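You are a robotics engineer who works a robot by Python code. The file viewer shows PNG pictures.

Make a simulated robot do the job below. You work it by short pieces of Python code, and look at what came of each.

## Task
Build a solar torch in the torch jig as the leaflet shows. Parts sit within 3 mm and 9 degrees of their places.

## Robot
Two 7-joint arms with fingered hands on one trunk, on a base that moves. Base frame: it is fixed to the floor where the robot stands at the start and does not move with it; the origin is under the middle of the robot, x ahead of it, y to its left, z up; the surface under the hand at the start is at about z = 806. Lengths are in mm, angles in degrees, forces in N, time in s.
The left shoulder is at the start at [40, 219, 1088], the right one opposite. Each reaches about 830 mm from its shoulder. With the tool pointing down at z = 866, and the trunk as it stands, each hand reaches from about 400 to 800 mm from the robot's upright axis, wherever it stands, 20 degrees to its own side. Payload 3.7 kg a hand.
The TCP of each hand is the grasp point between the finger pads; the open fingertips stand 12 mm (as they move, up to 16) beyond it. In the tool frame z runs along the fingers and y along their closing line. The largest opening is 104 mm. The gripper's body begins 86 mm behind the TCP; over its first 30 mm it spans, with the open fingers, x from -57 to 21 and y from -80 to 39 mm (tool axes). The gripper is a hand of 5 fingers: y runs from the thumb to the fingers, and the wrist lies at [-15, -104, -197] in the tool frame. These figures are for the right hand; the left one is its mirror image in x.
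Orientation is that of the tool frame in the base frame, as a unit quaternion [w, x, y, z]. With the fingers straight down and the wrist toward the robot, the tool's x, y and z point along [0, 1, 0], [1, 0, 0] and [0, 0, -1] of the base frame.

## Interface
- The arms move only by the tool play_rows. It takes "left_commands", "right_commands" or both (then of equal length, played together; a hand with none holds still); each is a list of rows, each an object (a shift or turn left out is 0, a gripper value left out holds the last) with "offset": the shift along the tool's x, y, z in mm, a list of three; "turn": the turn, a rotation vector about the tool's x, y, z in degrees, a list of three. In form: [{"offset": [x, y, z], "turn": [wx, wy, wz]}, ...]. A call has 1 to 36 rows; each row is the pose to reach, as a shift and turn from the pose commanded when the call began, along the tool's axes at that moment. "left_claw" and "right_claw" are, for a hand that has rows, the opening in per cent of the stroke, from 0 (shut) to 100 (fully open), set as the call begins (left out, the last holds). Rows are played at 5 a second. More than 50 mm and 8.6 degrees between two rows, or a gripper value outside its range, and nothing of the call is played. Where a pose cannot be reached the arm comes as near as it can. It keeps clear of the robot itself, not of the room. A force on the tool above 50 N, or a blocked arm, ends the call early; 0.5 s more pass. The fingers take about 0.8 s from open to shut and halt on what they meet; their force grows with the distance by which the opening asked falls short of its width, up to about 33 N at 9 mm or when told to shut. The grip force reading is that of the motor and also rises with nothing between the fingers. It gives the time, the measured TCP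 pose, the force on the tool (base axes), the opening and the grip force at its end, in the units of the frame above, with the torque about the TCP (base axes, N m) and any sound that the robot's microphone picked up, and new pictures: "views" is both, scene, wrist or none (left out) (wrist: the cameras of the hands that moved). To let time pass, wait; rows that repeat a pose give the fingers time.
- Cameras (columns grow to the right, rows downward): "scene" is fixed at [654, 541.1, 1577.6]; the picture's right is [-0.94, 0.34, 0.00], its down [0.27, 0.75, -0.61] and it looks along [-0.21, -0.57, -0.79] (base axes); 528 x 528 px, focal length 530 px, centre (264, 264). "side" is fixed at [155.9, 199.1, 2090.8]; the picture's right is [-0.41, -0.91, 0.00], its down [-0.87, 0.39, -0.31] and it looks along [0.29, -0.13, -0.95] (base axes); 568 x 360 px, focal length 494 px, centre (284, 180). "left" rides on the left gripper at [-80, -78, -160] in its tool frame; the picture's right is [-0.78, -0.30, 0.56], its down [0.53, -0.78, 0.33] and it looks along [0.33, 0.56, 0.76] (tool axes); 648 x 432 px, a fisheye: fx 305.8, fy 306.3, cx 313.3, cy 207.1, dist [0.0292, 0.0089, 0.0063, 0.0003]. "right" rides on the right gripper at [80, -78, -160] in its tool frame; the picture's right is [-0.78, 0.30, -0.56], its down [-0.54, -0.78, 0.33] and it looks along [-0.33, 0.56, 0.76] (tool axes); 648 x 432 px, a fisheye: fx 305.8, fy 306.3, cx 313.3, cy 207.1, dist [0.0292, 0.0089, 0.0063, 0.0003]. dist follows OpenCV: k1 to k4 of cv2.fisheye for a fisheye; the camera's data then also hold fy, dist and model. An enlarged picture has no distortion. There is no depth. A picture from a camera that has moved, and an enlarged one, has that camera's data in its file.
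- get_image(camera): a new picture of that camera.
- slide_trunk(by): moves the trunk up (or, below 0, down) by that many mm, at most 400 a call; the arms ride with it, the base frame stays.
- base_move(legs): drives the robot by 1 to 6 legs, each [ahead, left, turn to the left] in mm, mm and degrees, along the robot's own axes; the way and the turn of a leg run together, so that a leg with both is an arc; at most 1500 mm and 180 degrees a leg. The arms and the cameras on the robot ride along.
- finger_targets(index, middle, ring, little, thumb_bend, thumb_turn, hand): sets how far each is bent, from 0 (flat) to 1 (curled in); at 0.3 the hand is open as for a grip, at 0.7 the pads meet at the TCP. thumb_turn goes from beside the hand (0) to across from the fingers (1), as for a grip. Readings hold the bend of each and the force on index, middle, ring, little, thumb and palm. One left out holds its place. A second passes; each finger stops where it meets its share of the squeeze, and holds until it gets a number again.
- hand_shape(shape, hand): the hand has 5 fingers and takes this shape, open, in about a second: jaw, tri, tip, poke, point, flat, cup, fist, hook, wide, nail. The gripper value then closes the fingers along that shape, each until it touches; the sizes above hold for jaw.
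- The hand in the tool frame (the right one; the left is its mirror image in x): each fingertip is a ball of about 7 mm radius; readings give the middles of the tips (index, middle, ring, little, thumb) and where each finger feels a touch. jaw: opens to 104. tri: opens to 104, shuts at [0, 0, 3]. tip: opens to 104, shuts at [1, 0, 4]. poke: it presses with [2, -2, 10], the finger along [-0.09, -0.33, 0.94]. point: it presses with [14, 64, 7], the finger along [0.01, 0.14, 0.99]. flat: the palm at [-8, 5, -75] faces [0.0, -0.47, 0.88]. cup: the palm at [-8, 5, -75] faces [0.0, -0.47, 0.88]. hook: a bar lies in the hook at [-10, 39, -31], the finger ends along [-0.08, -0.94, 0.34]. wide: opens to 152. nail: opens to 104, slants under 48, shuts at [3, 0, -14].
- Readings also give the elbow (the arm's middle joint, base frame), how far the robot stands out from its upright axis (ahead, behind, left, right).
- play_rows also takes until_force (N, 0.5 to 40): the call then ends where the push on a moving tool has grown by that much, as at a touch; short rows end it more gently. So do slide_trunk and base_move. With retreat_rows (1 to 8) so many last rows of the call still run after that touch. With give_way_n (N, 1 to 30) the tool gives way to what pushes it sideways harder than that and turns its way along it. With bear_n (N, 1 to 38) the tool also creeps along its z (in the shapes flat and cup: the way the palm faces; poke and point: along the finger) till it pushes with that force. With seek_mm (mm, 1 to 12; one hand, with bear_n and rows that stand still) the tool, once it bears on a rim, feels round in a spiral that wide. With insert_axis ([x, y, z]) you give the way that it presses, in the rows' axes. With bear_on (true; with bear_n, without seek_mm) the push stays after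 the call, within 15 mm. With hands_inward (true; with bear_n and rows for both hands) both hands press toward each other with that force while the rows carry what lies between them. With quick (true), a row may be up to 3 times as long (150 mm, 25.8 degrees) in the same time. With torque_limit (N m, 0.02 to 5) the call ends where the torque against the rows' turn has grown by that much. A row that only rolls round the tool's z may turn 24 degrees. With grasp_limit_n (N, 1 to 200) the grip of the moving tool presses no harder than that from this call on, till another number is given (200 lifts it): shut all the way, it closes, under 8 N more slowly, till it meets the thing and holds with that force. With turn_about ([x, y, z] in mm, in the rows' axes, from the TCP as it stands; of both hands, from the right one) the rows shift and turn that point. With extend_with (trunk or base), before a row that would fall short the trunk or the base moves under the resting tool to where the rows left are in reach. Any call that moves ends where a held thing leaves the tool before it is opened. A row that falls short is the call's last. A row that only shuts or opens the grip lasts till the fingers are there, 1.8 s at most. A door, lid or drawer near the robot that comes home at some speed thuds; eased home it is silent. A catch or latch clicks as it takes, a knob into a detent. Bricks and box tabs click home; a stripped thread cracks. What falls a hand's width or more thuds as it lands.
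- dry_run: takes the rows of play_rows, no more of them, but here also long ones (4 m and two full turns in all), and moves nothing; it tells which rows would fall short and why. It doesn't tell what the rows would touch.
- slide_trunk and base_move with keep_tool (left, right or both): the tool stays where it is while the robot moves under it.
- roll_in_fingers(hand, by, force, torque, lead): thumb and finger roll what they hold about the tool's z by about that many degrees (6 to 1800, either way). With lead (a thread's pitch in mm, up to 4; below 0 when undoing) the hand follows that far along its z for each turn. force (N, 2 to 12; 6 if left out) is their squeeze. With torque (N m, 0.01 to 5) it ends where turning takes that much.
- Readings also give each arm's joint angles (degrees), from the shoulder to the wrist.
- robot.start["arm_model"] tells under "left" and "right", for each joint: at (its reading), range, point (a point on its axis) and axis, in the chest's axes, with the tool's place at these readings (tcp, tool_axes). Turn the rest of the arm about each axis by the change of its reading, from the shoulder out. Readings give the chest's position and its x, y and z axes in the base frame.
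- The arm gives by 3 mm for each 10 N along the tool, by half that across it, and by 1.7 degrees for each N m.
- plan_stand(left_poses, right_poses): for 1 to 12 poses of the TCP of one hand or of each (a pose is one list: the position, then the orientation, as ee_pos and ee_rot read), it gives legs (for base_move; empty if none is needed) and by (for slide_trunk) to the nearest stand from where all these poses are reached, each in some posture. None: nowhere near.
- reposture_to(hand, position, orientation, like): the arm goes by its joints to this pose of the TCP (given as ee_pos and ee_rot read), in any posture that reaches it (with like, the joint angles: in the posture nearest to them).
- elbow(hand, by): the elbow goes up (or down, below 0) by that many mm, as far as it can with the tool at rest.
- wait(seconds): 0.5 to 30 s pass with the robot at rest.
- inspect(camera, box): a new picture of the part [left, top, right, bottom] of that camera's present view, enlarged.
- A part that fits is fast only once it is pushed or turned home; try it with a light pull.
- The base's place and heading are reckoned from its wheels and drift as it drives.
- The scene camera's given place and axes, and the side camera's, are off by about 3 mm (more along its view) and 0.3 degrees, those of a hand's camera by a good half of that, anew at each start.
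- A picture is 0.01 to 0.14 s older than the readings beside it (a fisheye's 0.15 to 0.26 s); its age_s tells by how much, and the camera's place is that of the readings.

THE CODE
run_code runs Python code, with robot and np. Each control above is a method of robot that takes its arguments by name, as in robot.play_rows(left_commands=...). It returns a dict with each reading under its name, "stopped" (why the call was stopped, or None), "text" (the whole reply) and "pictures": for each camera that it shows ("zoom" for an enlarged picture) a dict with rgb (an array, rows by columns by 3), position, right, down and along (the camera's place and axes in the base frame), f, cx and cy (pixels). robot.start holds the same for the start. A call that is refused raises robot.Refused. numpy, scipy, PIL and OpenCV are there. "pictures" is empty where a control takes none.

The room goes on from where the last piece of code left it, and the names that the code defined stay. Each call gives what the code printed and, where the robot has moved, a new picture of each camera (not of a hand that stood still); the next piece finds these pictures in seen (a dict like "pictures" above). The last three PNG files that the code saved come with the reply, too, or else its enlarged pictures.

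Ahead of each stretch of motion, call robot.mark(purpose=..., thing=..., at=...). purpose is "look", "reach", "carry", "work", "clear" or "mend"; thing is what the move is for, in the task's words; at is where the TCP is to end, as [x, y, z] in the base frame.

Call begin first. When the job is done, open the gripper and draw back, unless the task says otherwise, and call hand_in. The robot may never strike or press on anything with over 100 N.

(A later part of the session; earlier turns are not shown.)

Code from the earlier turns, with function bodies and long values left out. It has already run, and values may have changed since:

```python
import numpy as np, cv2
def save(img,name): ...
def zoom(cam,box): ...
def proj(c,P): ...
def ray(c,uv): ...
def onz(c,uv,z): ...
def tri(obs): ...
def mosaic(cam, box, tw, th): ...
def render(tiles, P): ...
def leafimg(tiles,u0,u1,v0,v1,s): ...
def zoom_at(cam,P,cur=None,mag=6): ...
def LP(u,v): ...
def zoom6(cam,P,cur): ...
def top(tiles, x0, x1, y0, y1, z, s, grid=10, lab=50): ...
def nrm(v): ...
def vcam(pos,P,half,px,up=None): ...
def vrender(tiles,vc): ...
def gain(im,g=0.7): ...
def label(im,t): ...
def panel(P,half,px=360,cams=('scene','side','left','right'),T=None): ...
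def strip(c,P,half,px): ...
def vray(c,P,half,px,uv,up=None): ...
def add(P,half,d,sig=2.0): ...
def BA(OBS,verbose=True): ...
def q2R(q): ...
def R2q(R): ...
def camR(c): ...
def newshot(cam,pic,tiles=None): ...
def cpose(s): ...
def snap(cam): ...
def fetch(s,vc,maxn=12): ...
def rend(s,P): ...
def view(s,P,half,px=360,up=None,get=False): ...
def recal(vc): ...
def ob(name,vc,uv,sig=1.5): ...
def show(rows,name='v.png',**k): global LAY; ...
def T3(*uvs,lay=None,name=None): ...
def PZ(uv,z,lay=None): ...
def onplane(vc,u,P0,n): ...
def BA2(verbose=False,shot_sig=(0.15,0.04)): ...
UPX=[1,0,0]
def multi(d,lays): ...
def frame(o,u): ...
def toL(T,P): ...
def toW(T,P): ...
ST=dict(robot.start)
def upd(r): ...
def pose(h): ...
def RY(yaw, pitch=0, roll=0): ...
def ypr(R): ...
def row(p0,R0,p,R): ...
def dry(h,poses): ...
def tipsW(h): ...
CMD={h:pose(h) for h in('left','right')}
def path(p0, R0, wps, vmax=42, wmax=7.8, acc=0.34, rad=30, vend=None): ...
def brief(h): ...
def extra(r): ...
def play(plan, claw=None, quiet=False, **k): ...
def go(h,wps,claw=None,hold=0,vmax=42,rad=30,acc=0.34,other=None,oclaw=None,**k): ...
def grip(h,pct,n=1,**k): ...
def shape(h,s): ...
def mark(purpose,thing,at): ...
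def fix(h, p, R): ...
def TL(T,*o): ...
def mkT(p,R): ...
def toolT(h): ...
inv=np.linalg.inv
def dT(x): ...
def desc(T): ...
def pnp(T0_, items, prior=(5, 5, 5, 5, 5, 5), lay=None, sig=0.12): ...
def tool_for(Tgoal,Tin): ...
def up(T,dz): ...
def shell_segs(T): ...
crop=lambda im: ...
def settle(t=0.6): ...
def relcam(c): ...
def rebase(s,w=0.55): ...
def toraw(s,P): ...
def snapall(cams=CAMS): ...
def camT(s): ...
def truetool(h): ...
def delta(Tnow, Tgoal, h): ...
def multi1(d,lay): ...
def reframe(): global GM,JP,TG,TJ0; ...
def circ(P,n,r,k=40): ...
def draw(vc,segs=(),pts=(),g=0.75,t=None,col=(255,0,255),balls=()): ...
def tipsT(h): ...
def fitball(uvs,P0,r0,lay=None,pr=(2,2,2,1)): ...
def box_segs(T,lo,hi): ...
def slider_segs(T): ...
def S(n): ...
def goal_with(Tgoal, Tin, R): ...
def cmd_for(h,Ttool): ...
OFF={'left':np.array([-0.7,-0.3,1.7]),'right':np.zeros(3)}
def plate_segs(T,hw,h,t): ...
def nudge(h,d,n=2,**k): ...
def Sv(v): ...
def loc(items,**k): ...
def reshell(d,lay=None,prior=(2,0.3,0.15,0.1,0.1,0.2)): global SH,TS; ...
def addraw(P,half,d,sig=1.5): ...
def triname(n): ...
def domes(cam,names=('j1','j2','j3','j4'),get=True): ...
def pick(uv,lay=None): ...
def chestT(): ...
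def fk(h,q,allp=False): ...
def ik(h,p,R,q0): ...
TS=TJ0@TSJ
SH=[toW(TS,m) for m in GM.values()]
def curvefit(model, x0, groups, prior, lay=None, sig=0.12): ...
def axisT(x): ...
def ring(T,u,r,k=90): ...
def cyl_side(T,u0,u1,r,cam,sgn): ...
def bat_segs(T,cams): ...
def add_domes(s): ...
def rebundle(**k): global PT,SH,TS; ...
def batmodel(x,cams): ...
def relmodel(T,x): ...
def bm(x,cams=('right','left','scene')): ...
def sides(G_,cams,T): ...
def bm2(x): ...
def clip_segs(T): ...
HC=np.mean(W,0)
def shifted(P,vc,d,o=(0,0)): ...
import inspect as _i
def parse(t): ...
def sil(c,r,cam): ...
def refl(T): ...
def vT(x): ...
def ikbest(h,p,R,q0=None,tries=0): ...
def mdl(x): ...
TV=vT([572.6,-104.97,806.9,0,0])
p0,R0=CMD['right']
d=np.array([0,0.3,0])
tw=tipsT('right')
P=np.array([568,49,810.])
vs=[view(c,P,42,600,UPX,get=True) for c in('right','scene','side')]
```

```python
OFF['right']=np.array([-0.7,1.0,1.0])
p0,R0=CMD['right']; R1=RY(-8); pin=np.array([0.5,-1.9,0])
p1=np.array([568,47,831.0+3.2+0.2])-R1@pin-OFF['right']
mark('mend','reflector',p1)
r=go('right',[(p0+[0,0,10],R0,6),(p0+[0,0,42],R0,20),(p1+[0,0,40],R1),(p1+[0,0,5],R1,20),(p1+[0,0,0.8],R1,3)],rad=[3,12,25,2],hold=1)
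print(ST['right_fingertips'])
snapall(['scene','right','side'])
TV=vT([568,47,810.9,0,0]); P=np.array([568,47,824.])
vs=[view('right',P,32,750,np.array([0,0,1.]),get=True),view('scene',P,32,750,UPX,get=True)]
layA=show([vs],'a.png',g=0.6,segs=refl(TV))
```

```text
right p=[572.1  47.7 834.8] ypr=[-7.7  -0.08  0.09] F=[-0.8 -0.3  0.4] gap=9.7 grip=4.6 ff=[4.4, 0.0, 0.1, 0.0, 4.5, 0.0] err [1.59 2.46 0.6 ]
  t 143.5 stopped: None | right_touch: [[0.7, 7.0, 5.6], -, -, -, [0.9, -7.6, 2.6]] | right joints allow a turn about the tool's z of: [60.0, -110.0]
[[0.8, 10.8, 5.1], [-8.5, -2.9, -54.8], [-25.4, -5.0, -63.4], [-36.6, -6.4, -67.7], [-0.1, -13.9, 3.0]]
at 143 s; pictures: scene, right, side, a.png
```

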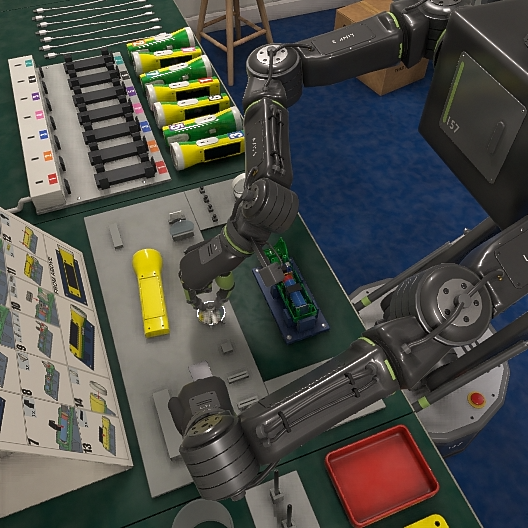

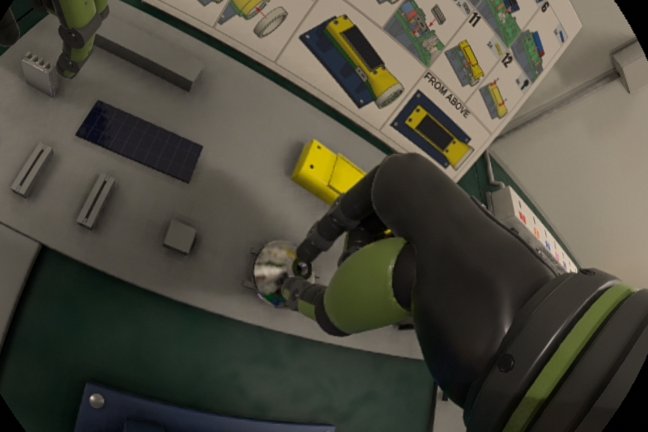

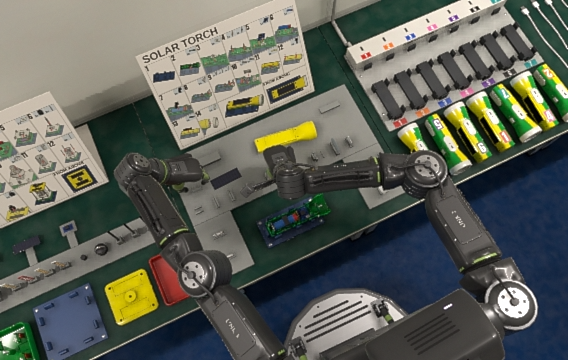

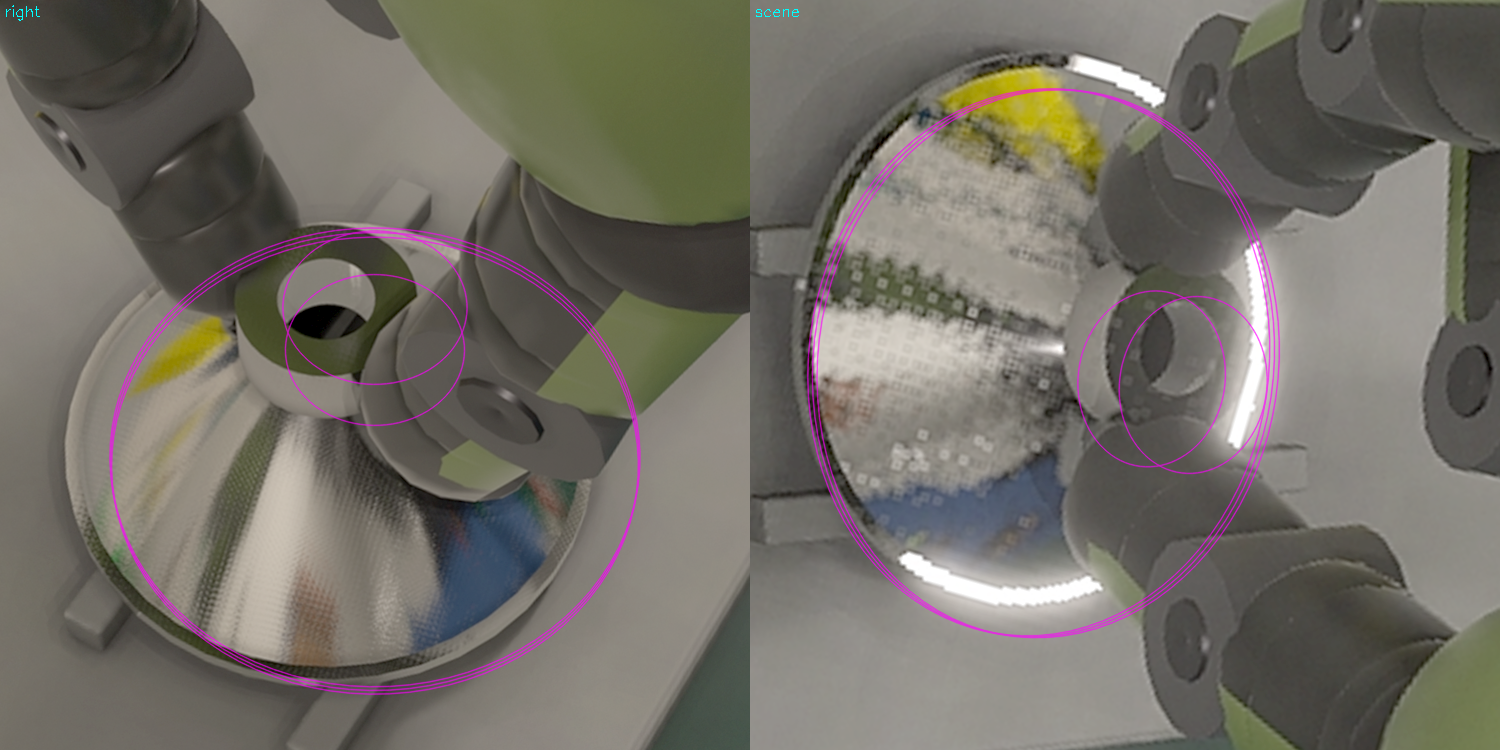

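```python
p0,R0=CMD['right']; BC=np.array([0.4,0,3.5])
mark('mend','reflector',p0-[0,0,0.8])
play({'right':[(p0-[0,0,0.8],R0)]*1},quiet=True)
p0,R0=CMD['right']; C=p0+R0@BC+np.array([0,0,0.4])
rows=[(p0,R0)]+[(C-R@BC,R) for _,R in path(p0,R0,[(p0,RY(-8,0,53))])]
rows+=[rows[-1]]*2
mark('mend','reflector',rows[-1][0])
r=play({'right':rows},{'right':25},until_force=3.5)
print(ST['right_fingertips'],ST['right_joint angles'])
snapall(['scene','right','side'])
TV=vT([571,48.5,810.1,0,0]); P=np.array([571,48.5,824.]); tw=tipsT('right'); print(tw,desc(truetool('right')))
vs=[view('right',P,36,800,np.array([0,0,1.]),get=True),view('scene',P,36,800,UPX,get=True),view('side',P,36,500,UPX,get=True)]
layA=show([vs],'a.png',g=0.6,segs=refl(TV),balls=[(tw[0],7),(tw[4],8.1)])
```

```text
t 143.9 stopped: None | right_touch: [[1.7, 6.3, 4.7], -, -, -, [1.0, -7.8, 3.0]] | right joints allow a turn about the tool's z of: [60.0, -110.0]
right p=[571.2  45.1 833.5] ypr=[-8.27 -0.03 53.24] F=[-0.5 -0.4  0.2] gap=24.7 grip=0.1 ff=[0.0, 0.0, 0.1, 0.0, 0.0, 0.1] err [1.05 2.47 1.41]
  t 147.6 stopped: None | left_mean force: [-0.1, 0.04, -0.3] | right_mean force: [0.42, 0.27, -0.24] | right joints allow a turn about the tool's z of: [140.0, -120.0]
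[[0.5, 21.0, 3.9], [-8.4, -3.2, -47.4], [-24.7, -7.2, -55.4], [-35.6, -7.9, -61.8], [-0.2, -20.7, 2.5]] [58.3, 28.9, -75.2, 94.4, 26.7, -36.3, 107.4]
[[592.62  45.34 831.31]
 [562.01   2.85 854.85]
 [555.74 -12.58 846.57]
 [553.39 -24.01 841.66]
 [551.13  49.78 831.55]] p=[571.35  44.95 833.23] rot=[-103.12  -89.32  -51.75]
at 148 s; pictures: scene, right, side
```

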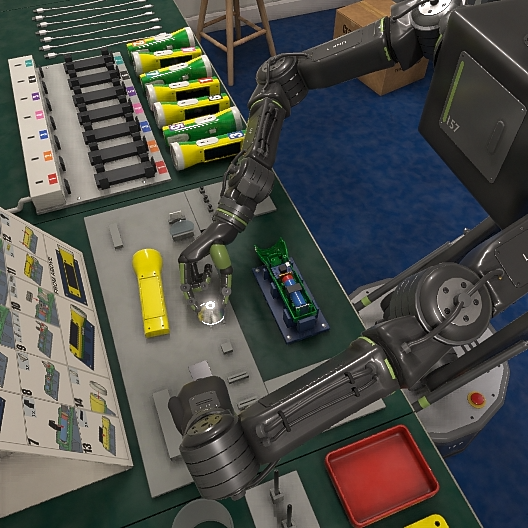

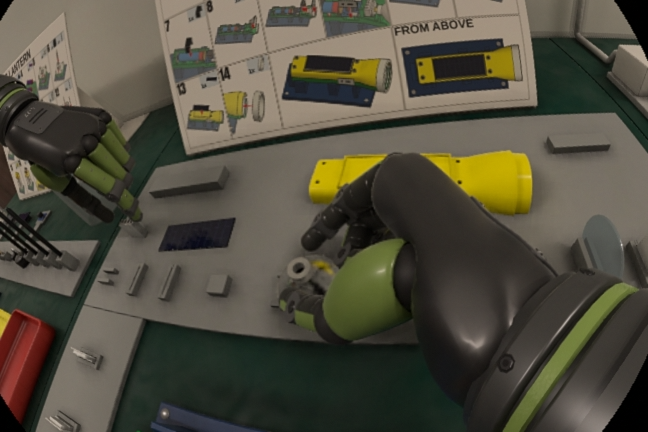

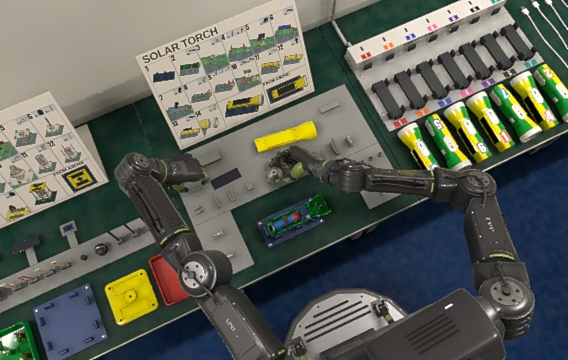

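```python
vs=[view('right',P,36,850,UPX),view('scene',P,36,850,UPX)]
layA=show([vs],'a.png',g=0.6,segs=refl(TV),balls=[(tw[0],7),(tw[4],8.1)])
show([[view('side',P,36,600,UPX)]],'b.png',g=0.6,segs=refl(TV),balls=[(tw[0],7),(tw[4],8.1)])
```

```text
at 148 s; pictures: a.png, b.png
```

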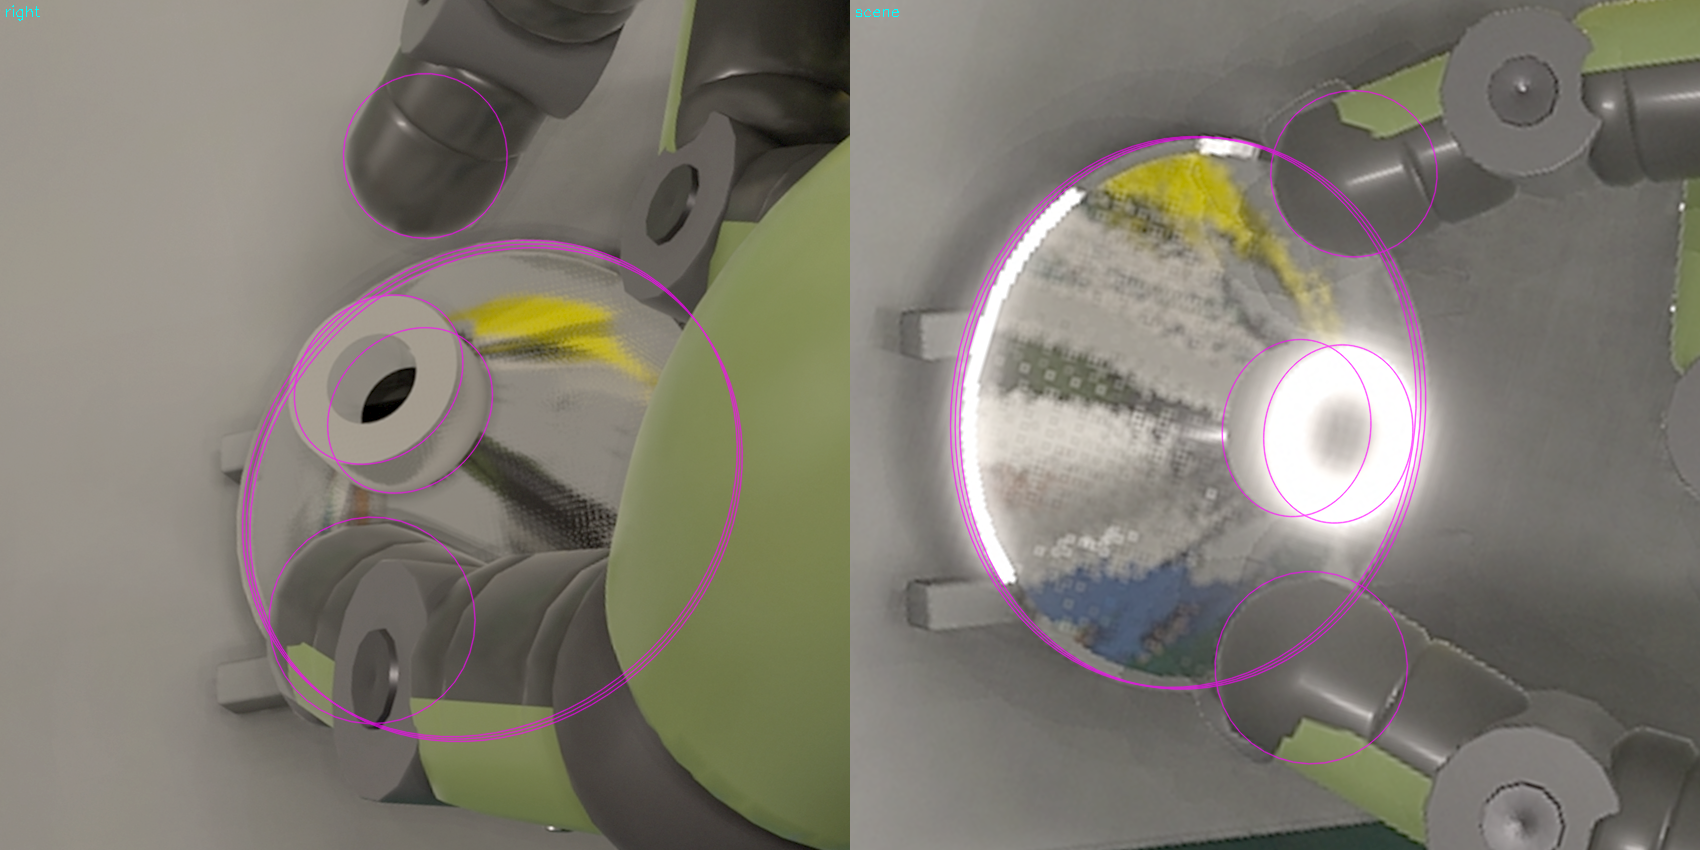

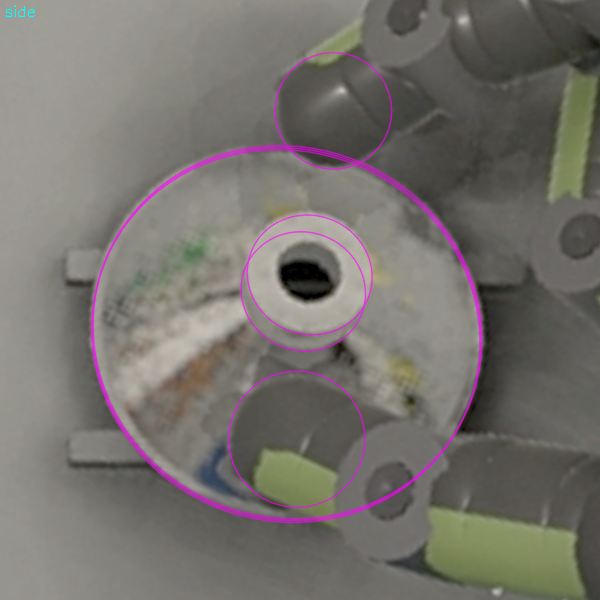

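```python
p0,R0=CMD['right']; d=np.array([0.3,0.35,0])
mark('mend','reflector',p0+d)
r=play({'right':[(p0+d,R0)]*6},{'right':0},grasp_limit_n=5)
print(ST['right_fingertips'])
snapall(['scene','right','side'])
tw=tipsT('right'); print(tw[[0,4]],desc(truetool('right')))
vs=[view('right',P,32,800,UPX,get=True),view('side',P,32,600,UPX,get=True)]
layA=show([vs],'a.png',g=0.6,segs=refl(TV))
```

```text
right p=[571.1  45.9 831.7] ypr=[-8.27 -0.03 53.24] F=[ 0.1  1.  -0.4] gap=8.5 grip=4.9 ff=[5.2, 0.0, 0.0, 0.0, 5.2, 0.1] err [ 0.65  2.92 -0.39]
  t 149.5 stopped: None | left_mean force: [0.05, 0.06, 0.03] | right_mean force: [-0.19, 0.02, 0.22] | right_touch: [[0.0, 5.3, 4.9], -, -, -, [0.9, -9.1, 4.3]] | right joints allow a turn about the tool's z of: [140.0, -120.0]
[[0.5, 10.7, 4.5], [-8.5, -2.9, -55.7], [-25.3, -6.2, -63.0], [-37.3, -6.3, -69.8], [0.3, -15.1, 3.0]]
[[582.22  48.02 830.22]
 [556.5   50.44 830.93]] p=[571.07  45.7  832.5 ] rot=[-103.2   -89.26  -51.78]
at 150 s; pictures: scene, right, side, a.png
```

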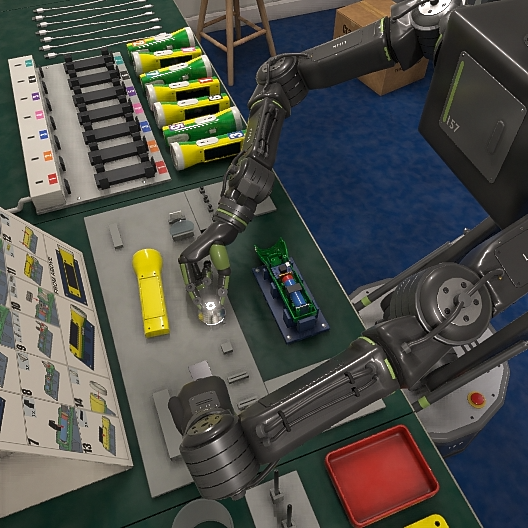

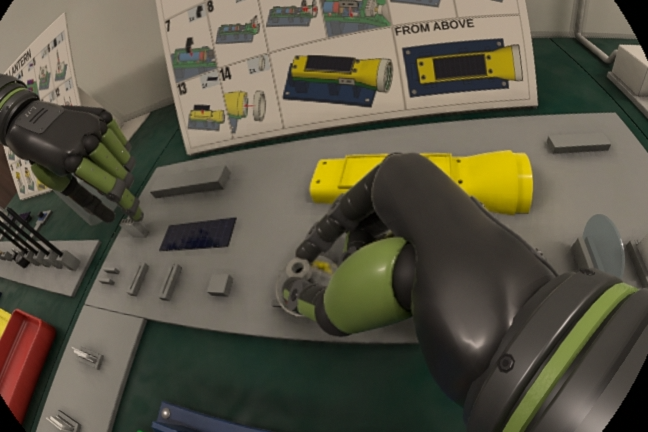

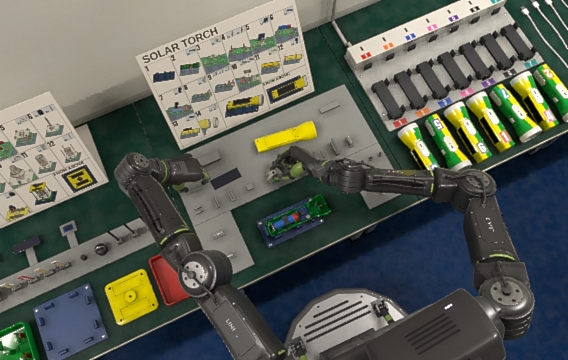

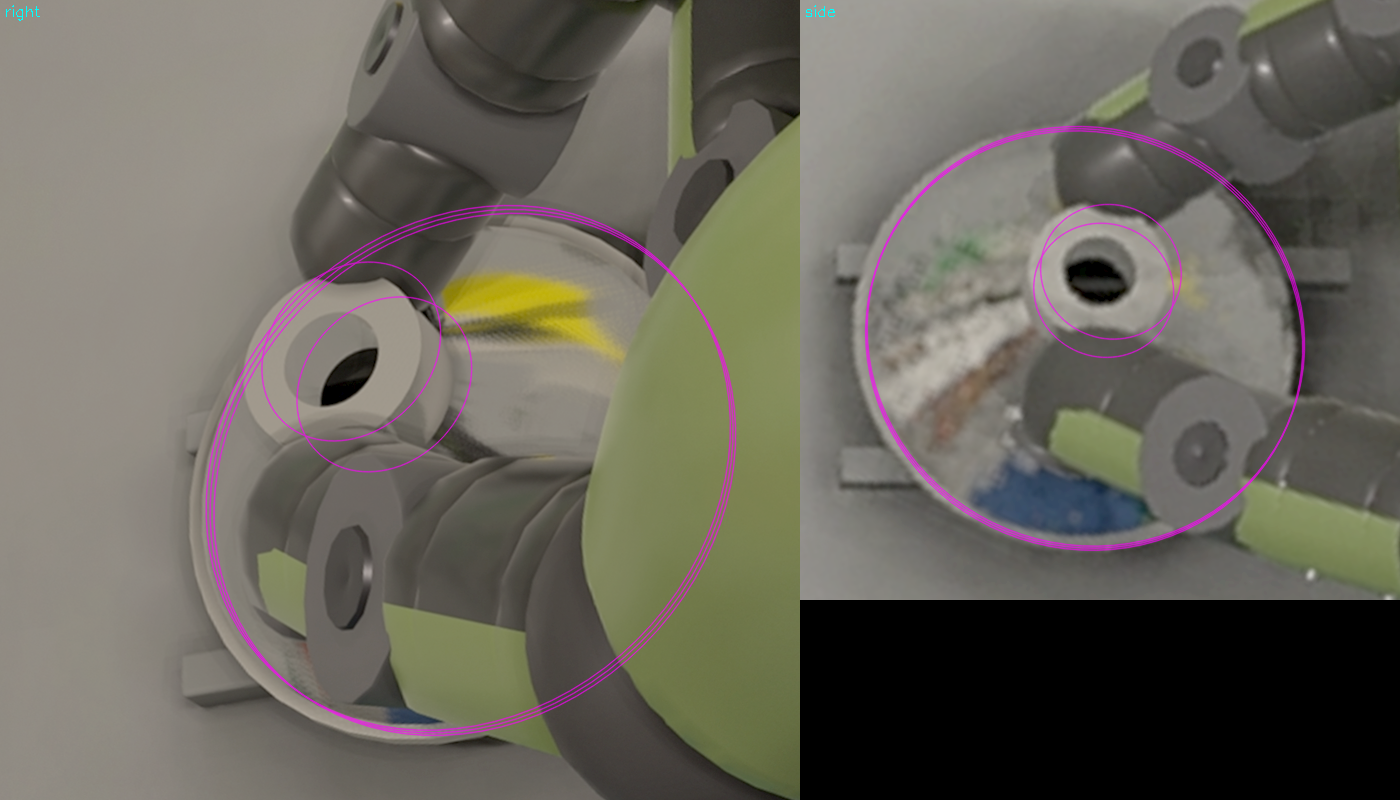

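```python
Tin_r=inv(truetool('right'))@vT([570.7,49.7,810.1,0,0])
a_t=Tin_r[:3,0]; print('axis in tool',a_t,Tin_r[:3,3])
p0,R0=CMD['right']; OFF['right']=np.array([0.6,2.4,0.9])
Rp=RY(1.4,0,-36)
print('axis at place',Rp@a_t)
front=toW(TS,[156.2,0,30]); p1=front-Rp@Tin_r[:3,3]-OFF['right']
print(p1)
RL=RY(-90.7,0,8); pl=HC+np.array([-1.2,0,-3.6])-RL@np.array([-0.6,0.5,3.2])
print(dry('left',[(pl,RL)])[:200])
mark('carry','reflector',p1)
r=go('right',[(p0+[0,0,10],R0,6),(p0+[-6,-2,34],RY(-6,0,38),20),(np.array([520,20,p1[2]+2]),RY(-2,0,0),25),(p1,Rp,25)],rad=[3,12,30],hold=2,other=[(pl,RL,5)])
print(ST['right_fingertips'],ST['right_joint angles'])
snapall()
Th=truetool('right')@Tin_r; P=Th[:3,3]+[0,10,-8]
vs=[view('right',P,50,800,np.array([0,0,1.]),get=True),view('scene',P,50,800,UPX,get=True)]
layA=show([vs],'a.png',g=0.6,segs=refl(Th))
```

```text
axis in tool [-0.8 -0.   0.6] [-15.61  -0.96  16.53]
axis at place [ 0.02 -1.   -0.01]
[434.38 -18.46 876.16]
every row is in reach
left fingertips at the last pose, as now bent (base frame): [[615.0, 231.0, 826.0], [617.0, 260.0, 878.0], [632.0, 262.0, 888.0], [642.0, 263.0, 897.0], [616.0, 281.0, 828.0]]
right p=[434.2 -16.5 875.6] ypr=[  1.26   0.07 -36.07] F=[ 0.  -0.6 -0.6] gap=7.6 grip=3.2 ff=[3.2, 0.0, 0.1, 0.0, 3.3, 0.0] err [-0.18  1.96 -0.56]
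left p=[615.2 257.3 831. ] ypr=[-90.24  -0.21   7.91] F=[0.2 0.1 0.1] gap=35.9 grip=0.0 ff=[0.1, 0.0, 0.0, 0.0, 0.0, 0.1] err [-1.4   0.67  0.36]
  t 153.4 stopped: None | left_mean force: [-0.45, 0.19, 0.21] | right_mean force: [0.28, -0.1, 0.02] | right_touch: [[0.8, 5.9, 6.0], -, -, -, [1.2, -9.6, 4.0]] | left joints allow a turn about the tool's z of: [10.0, -220.0] | right joints allow a turn about the tool's z of: [50.0, -160.0]
[[2.1, 11.9, 4.5], [-7.7, -3.7, -53.9], [-25.3, -6.0, -60.6], [-35.3, -6.8, -65.8], [0.3, -13.8, 3.5]] [99.0, -1.4, -107.8, 101.1, 62.2, -108.2, 86.8]
at 153 s; pictures: scene, right, left, side, a.png
```

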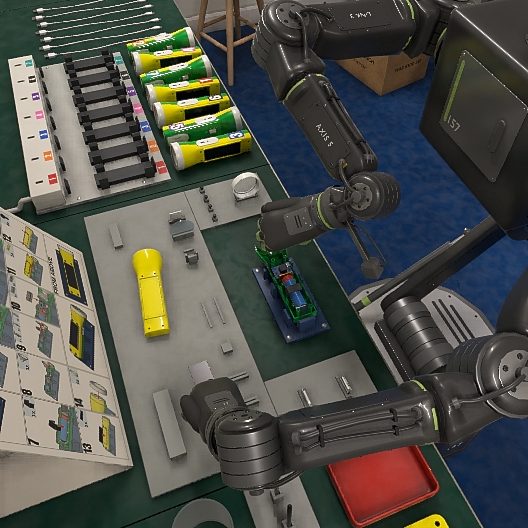

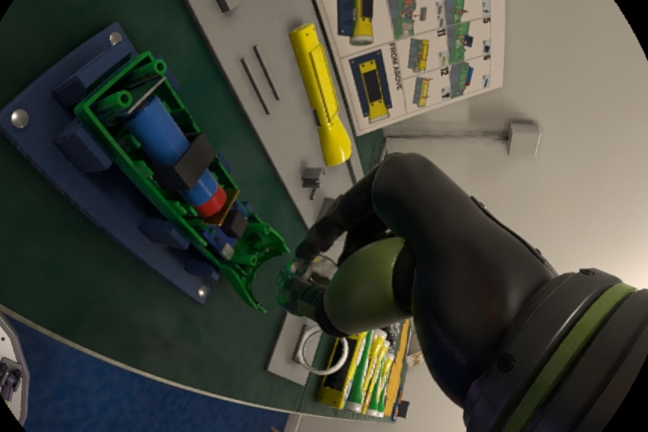

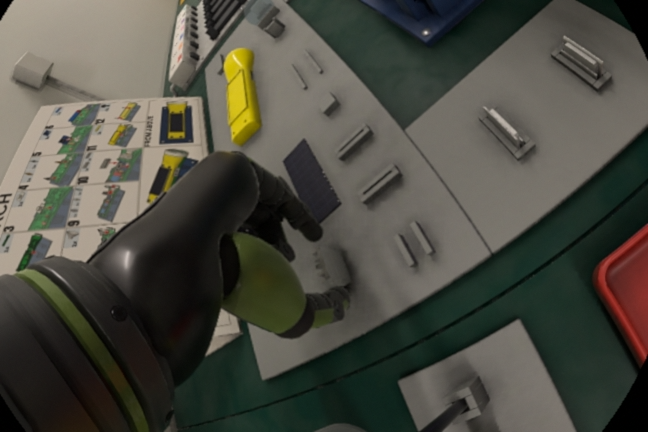

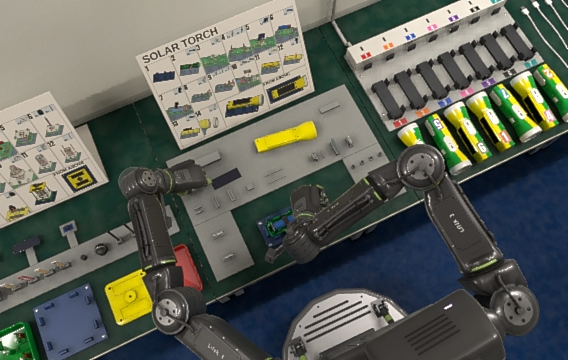

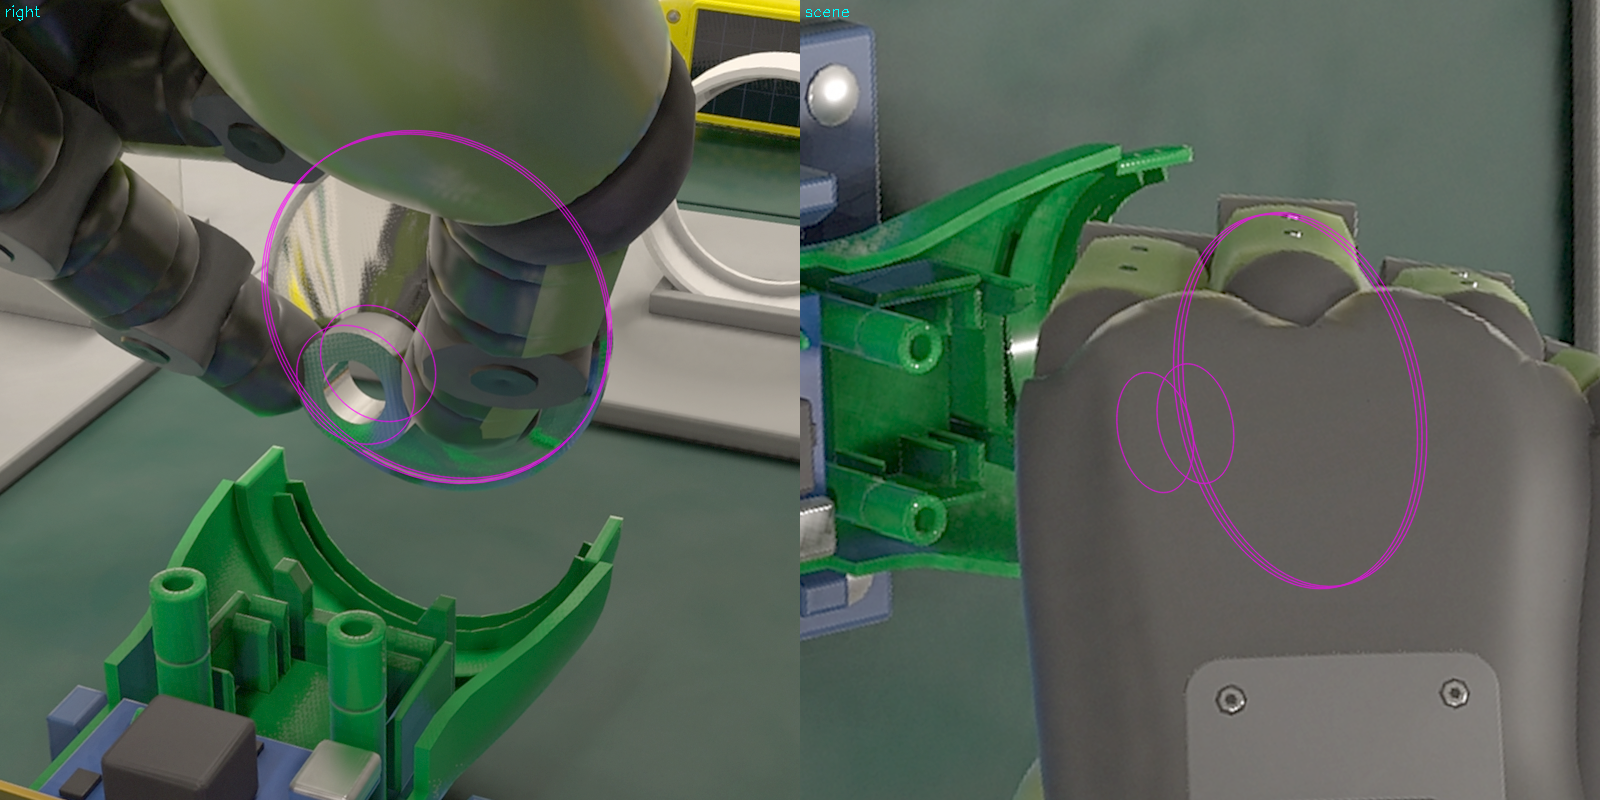

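```python
dm=domes('right')+domes('left'); 
Pc=toW(TS,[142,0,15])
vs=[view('right',Pc,42,1000,np.array([0,0,1.]),get=True),view('left',Pc,42,700,np.array([0,0,1.]),get=True)]
layA=show([vs],'a.png',g=0.6)
show([[view('side',Pc,50,600,UPX,get=True)]],'b.png',g=0.6,segs=refl(Th)); LAY=layA
print({k:np.round(v,1).tolist() for k,v in SH.items()})
```

```text
right domes [('j3', [0.05, -0.37]), ('j4', [0.84, -0.38])]
left domes []
Traceback (most recent call last):
  File "code123", line 6, in <module>
    print({k:np.round(v,1).tolist() for k,v in SH.items()})
                                               ^^^^^^^^
AttributeError: 'list' object has no attribute 'items'
at 153 s; pictures: a.png, b.png
```

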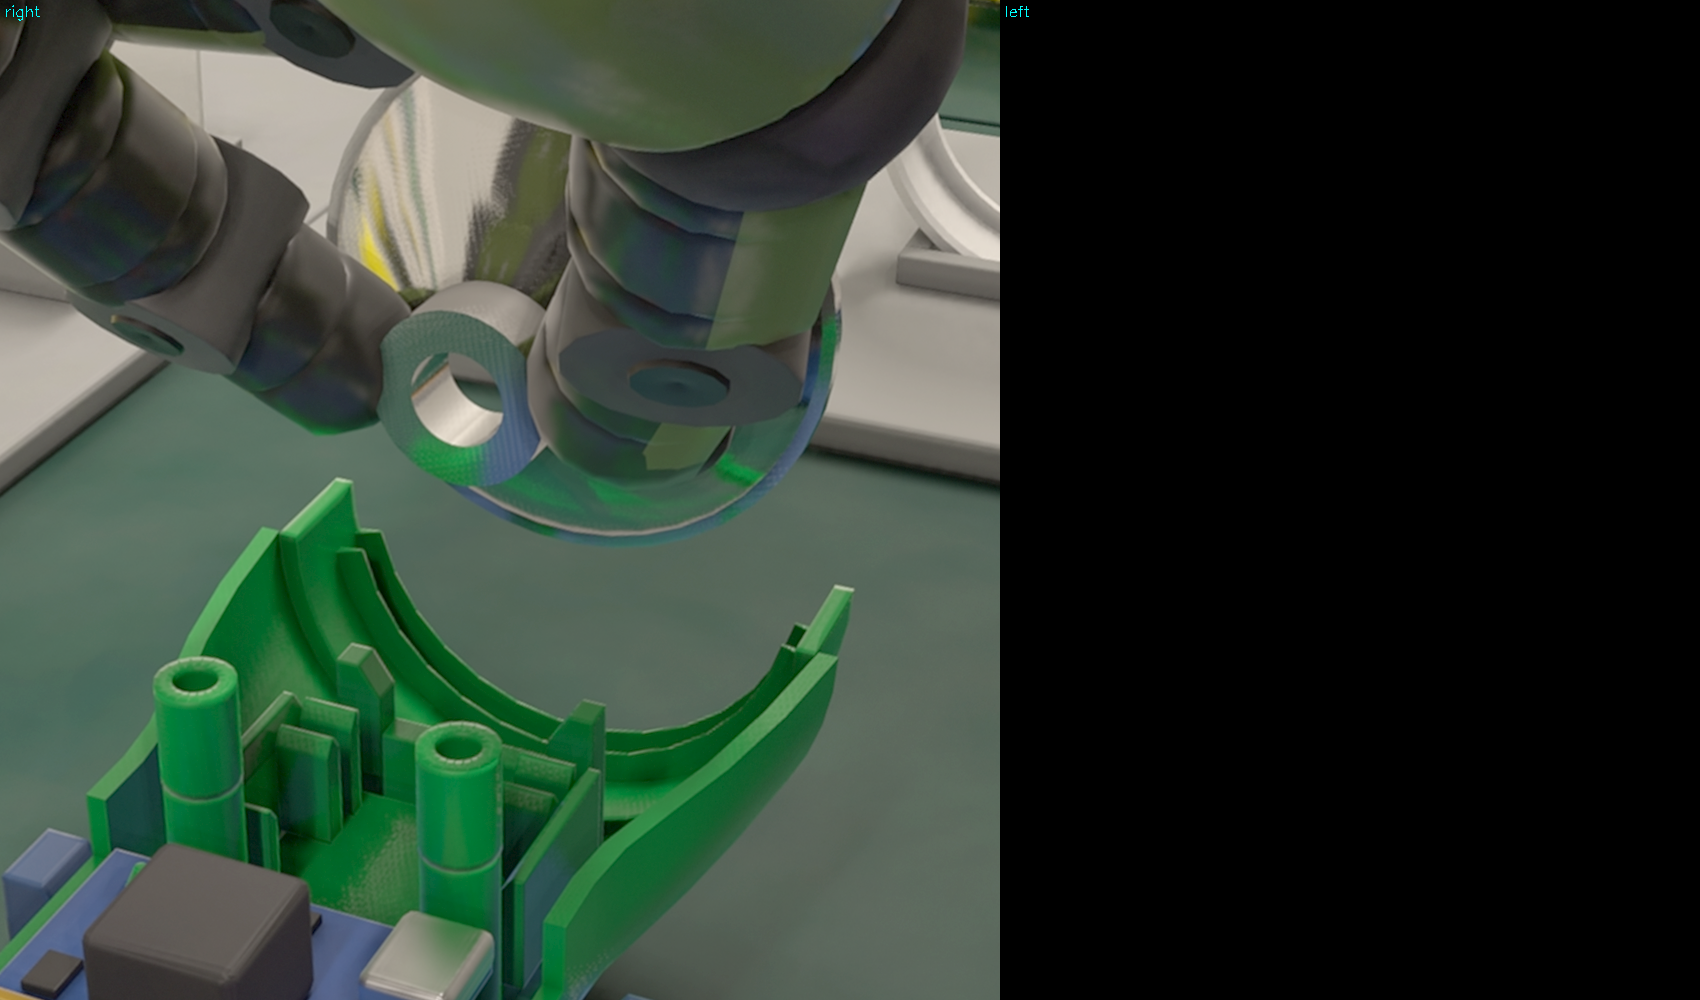

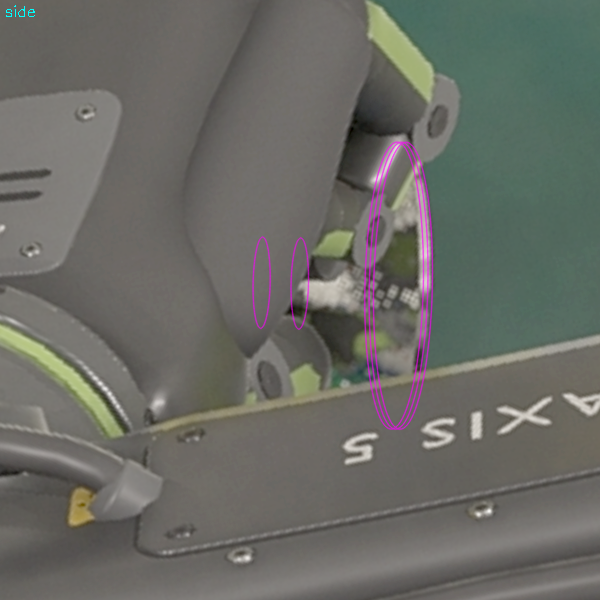

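```python
for n in ['rf','rn','ff','fn','hf','hn','tf','tn','nnr','nnf','nfr','nff']:
    try: print(n,toL(TS,S(n)))
    except Exception as e: print(n,'--',e)
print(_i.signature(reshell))
vr=view('right',Pc,42,1000,np.array([0,0,1.]))
vb=view('right',S('rf')*0.5+S('rn')*0.5,22,500,np.array([0,0,1.]),get=True)
layA=show([[vr,vb]],'a.png',g=0.6,pts=[S(n) for n in ['rf','rn','ff','fn','hf','hn','tf','tn','nnf']],segs=refl(Th))
```

```text
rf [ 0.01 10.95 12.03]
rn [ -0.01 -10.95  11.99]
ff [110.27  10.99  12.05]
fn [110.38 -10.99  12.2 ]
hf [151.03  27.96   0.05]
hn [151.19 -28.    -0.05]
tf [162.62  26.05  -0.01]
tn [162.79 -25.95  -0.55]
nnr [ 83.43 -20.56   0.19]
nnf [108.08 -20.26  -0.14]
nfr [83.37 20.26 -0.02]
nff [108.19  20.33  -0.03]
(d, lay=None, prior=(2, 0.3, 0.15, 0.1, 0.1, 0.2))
at 153 s; pictures: a.png
```

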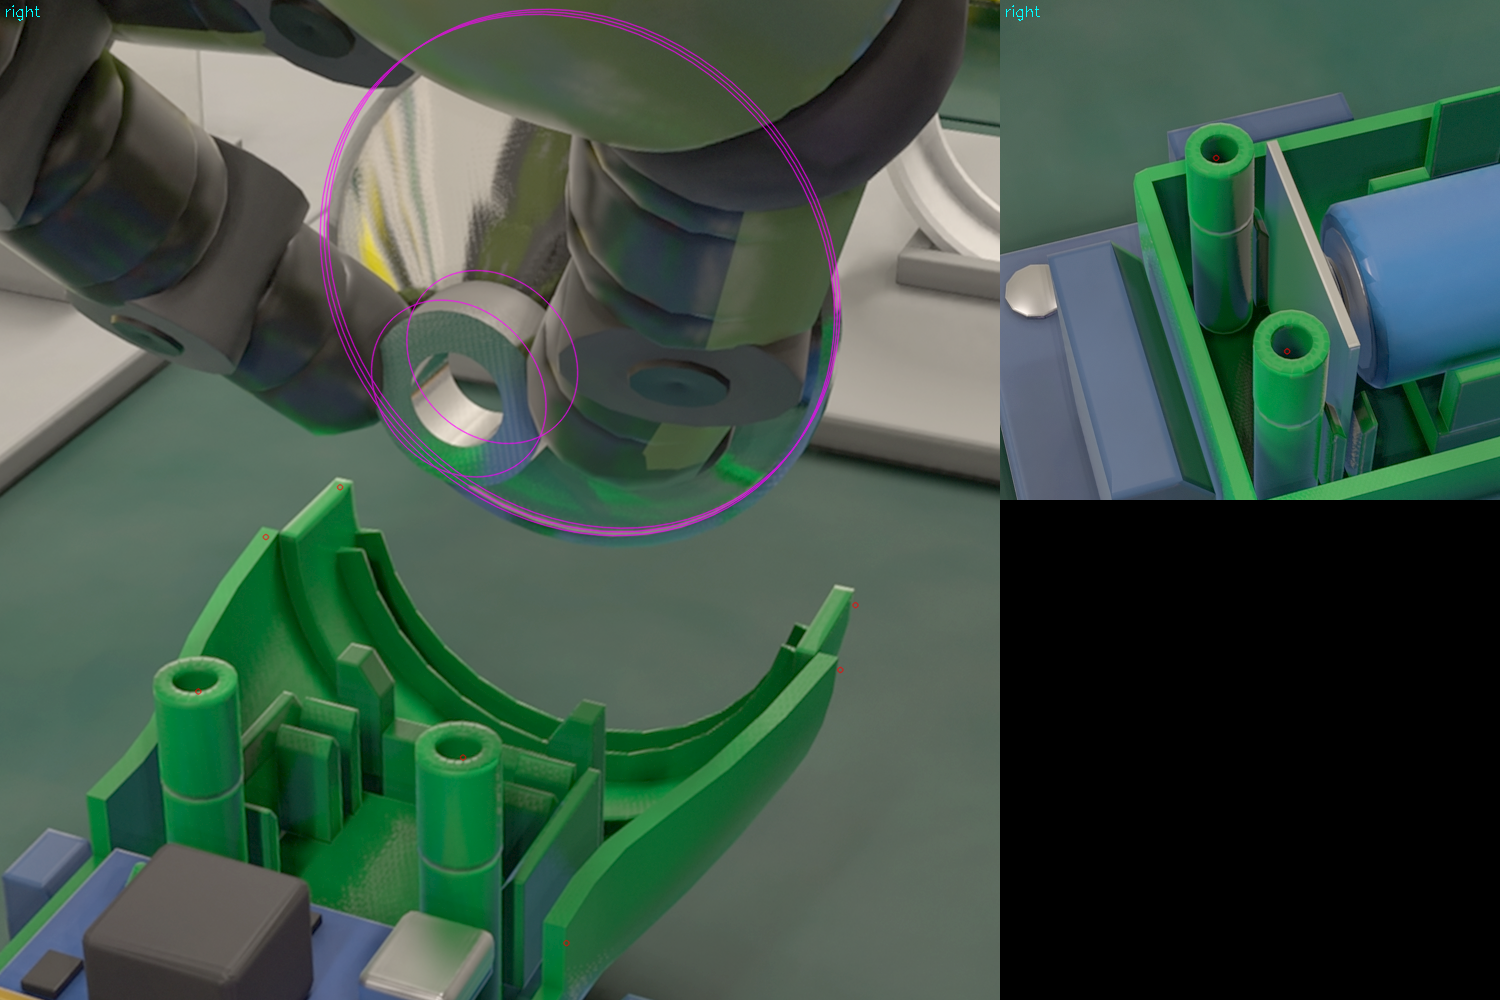

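```python
SM=dict(rf=(0,11,12.05),rn=(0,-11,12.05),ff=(110.3,11,12.05),fn=(110.3,-11,12.05),hf=(151.1,28,0),hn=(151.1,-28,0),tf=(162.7,26,0),tn=(162.7,-26,0),nnr=(83.4,-20.4,0),nnf=(108.1,-20.4,0),nfr=(83.4,20.4,0),nff=(108.1,20.4,0))
def sloc(d,lay=None,extra=[]): loc([(toW(TS,SM[n]),uv) for n,uv in d.items()]+extra,lay=lay,prior=(1,1,1,0.1,0.1,0.1))
sloc(dict(ff=(195,679),fn=(458,745),hf=(262,527),hn=(838,657),tf=(336,478),tn=(854,590),rf=(1220,148),rn=(1292,340),nnf=(567,928),nff=(87,795)),layA)
G=[[(327,235),(335,165),(360,112),(383,90),(842,315),(835,370)],[(500,517),(560,538),(620,546),(700,533),(770,485),(812,422)],[],[(385,340),(412,314),(450,312),(495,328),(522,360),(385,420),(420,467),(470,486),(510,480),(540,447)],[(435,292),(480,281),(520,290),(545,310)]]
Th=truetool('right')@Tin_r
a=Th[:3,0]; x0=np.r_[Th[:3,3],np.degrees(np.arctan2(a[1],a[0])),-np.degrees(np.arcsin(a[2]))]; print(x0)
x=curvefit(lambda x:refl(axisT(x)),x0,G,(1,1,1,4,4),lay=layA)
Th=axisT(x); Tin_r=inv(truetool('right'))@Th
print('in shell',desc(inv(TS)@Th),'neck rear',toL(TS,toW(Th,[-23.7,0,0])),'tool',truetool('right')[:3,3]-CMD['right'][0])
vr=view('right',Pc,42,1000,np.array([0,0,1.]))
show([[vr,view('side',Pc,40,600,UPX)]],'a.png',g=0.6,pts=[toW(TS,SM[n]) for n in SM],segs=refl(Th)+refl(TS@mkT([156.2,0,0],np.eye(3))))
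```

```text
loc right [-1.17 -0.05 -0.3  -0.04  0.07  0.07] res [0.05 0.12 0.1  0.14 0.2  0.12 0.05 0.1  0.14 0.09]
OFF right [-0.28  2.42 -0.65]
[433.61 -38.4  871.33 -88.87   0.7 ]
fit [433.28 -37.56 870.89 -88.67   0.72] sd [0.16 0.32 0.2  0.2  0.16] res [ 0.03 -0.23 -0.21  0.23 -0.13 -0.02  0.05  0.03 -0.12 -0.27  0.02  0.2   0.13 -0.15  0.09  0.06  0.4   0.38  0.1   0.08 -0.04  0.03 -0.04  0.05 -0.11  0.01]
in shell p=[155.31  -1.27  28.03] rot=[-0.21  0.74 -0.07] neck rear [131.61  -1.24  28.33] tool [-0.28  2.42 -0.65]
at 153 s; pictures: a.png
```

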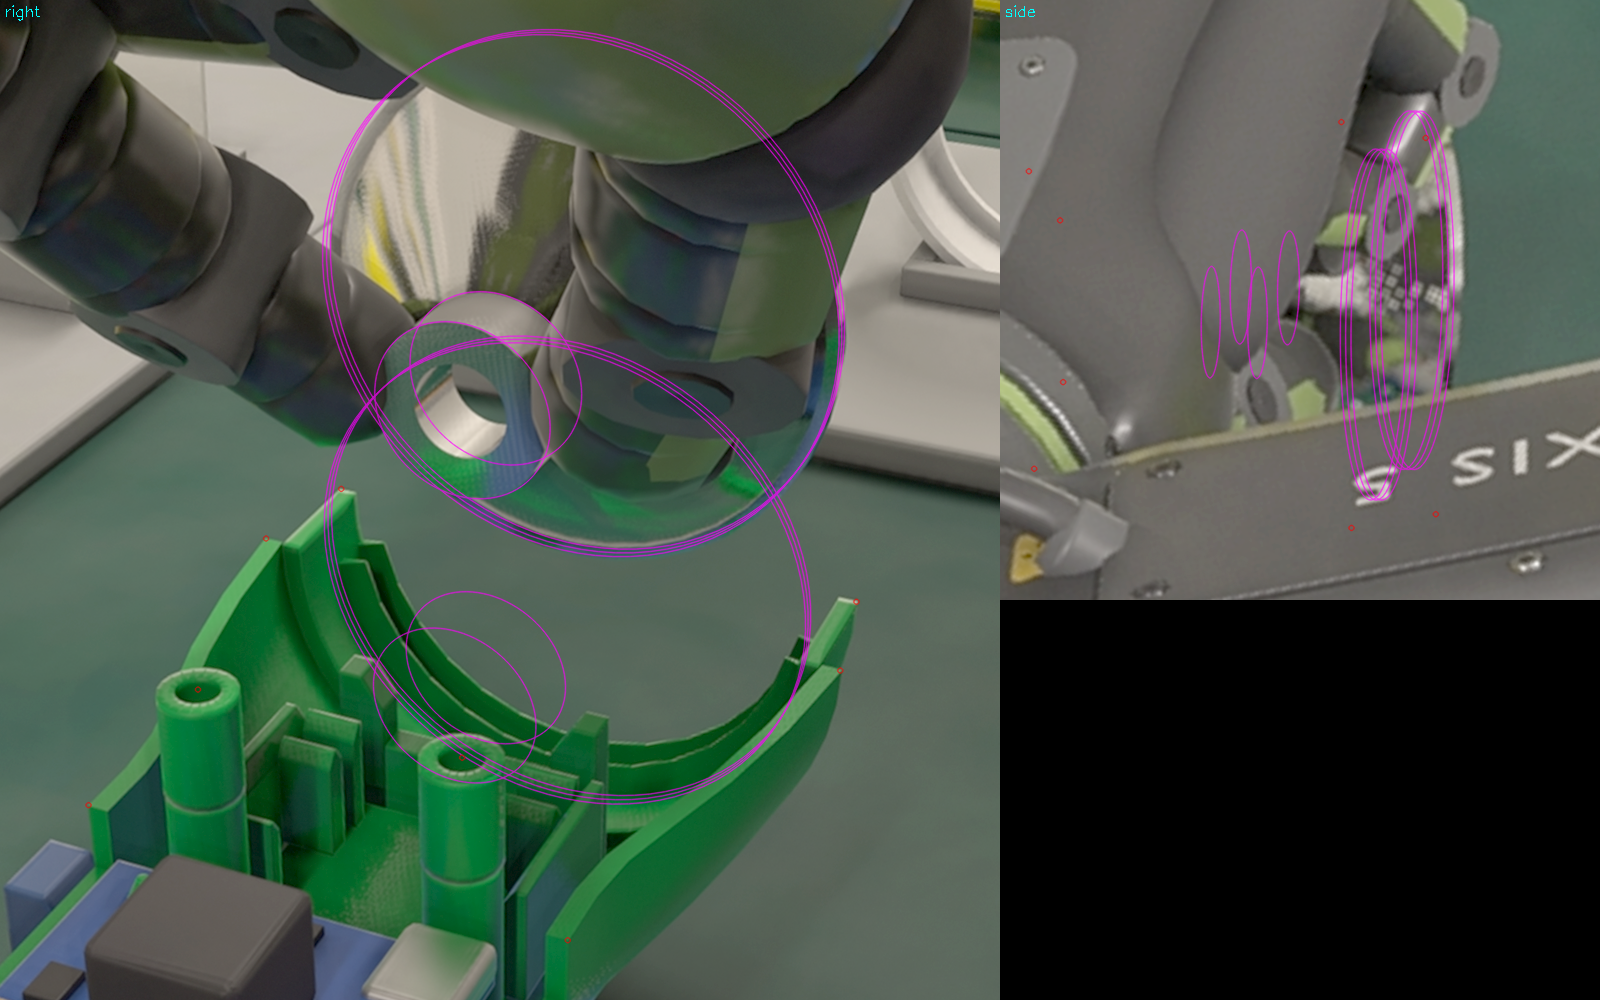

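```python
v1=view('scene',toW(TS,[135,5,4]),36,800,UPX,get=True); v2=view('scene',toW(TS,[0,0,8]),20,450,UPX,get=True); v3=view('side',Th[:3,3],26,450,UPX,get=True)
layB=show([[v1,v2,v3]],'a.png',g=0.6,pts=[toW(TS,SM[n]) for n in SM])
```

```text
at 153 s; pictures: a.png
```

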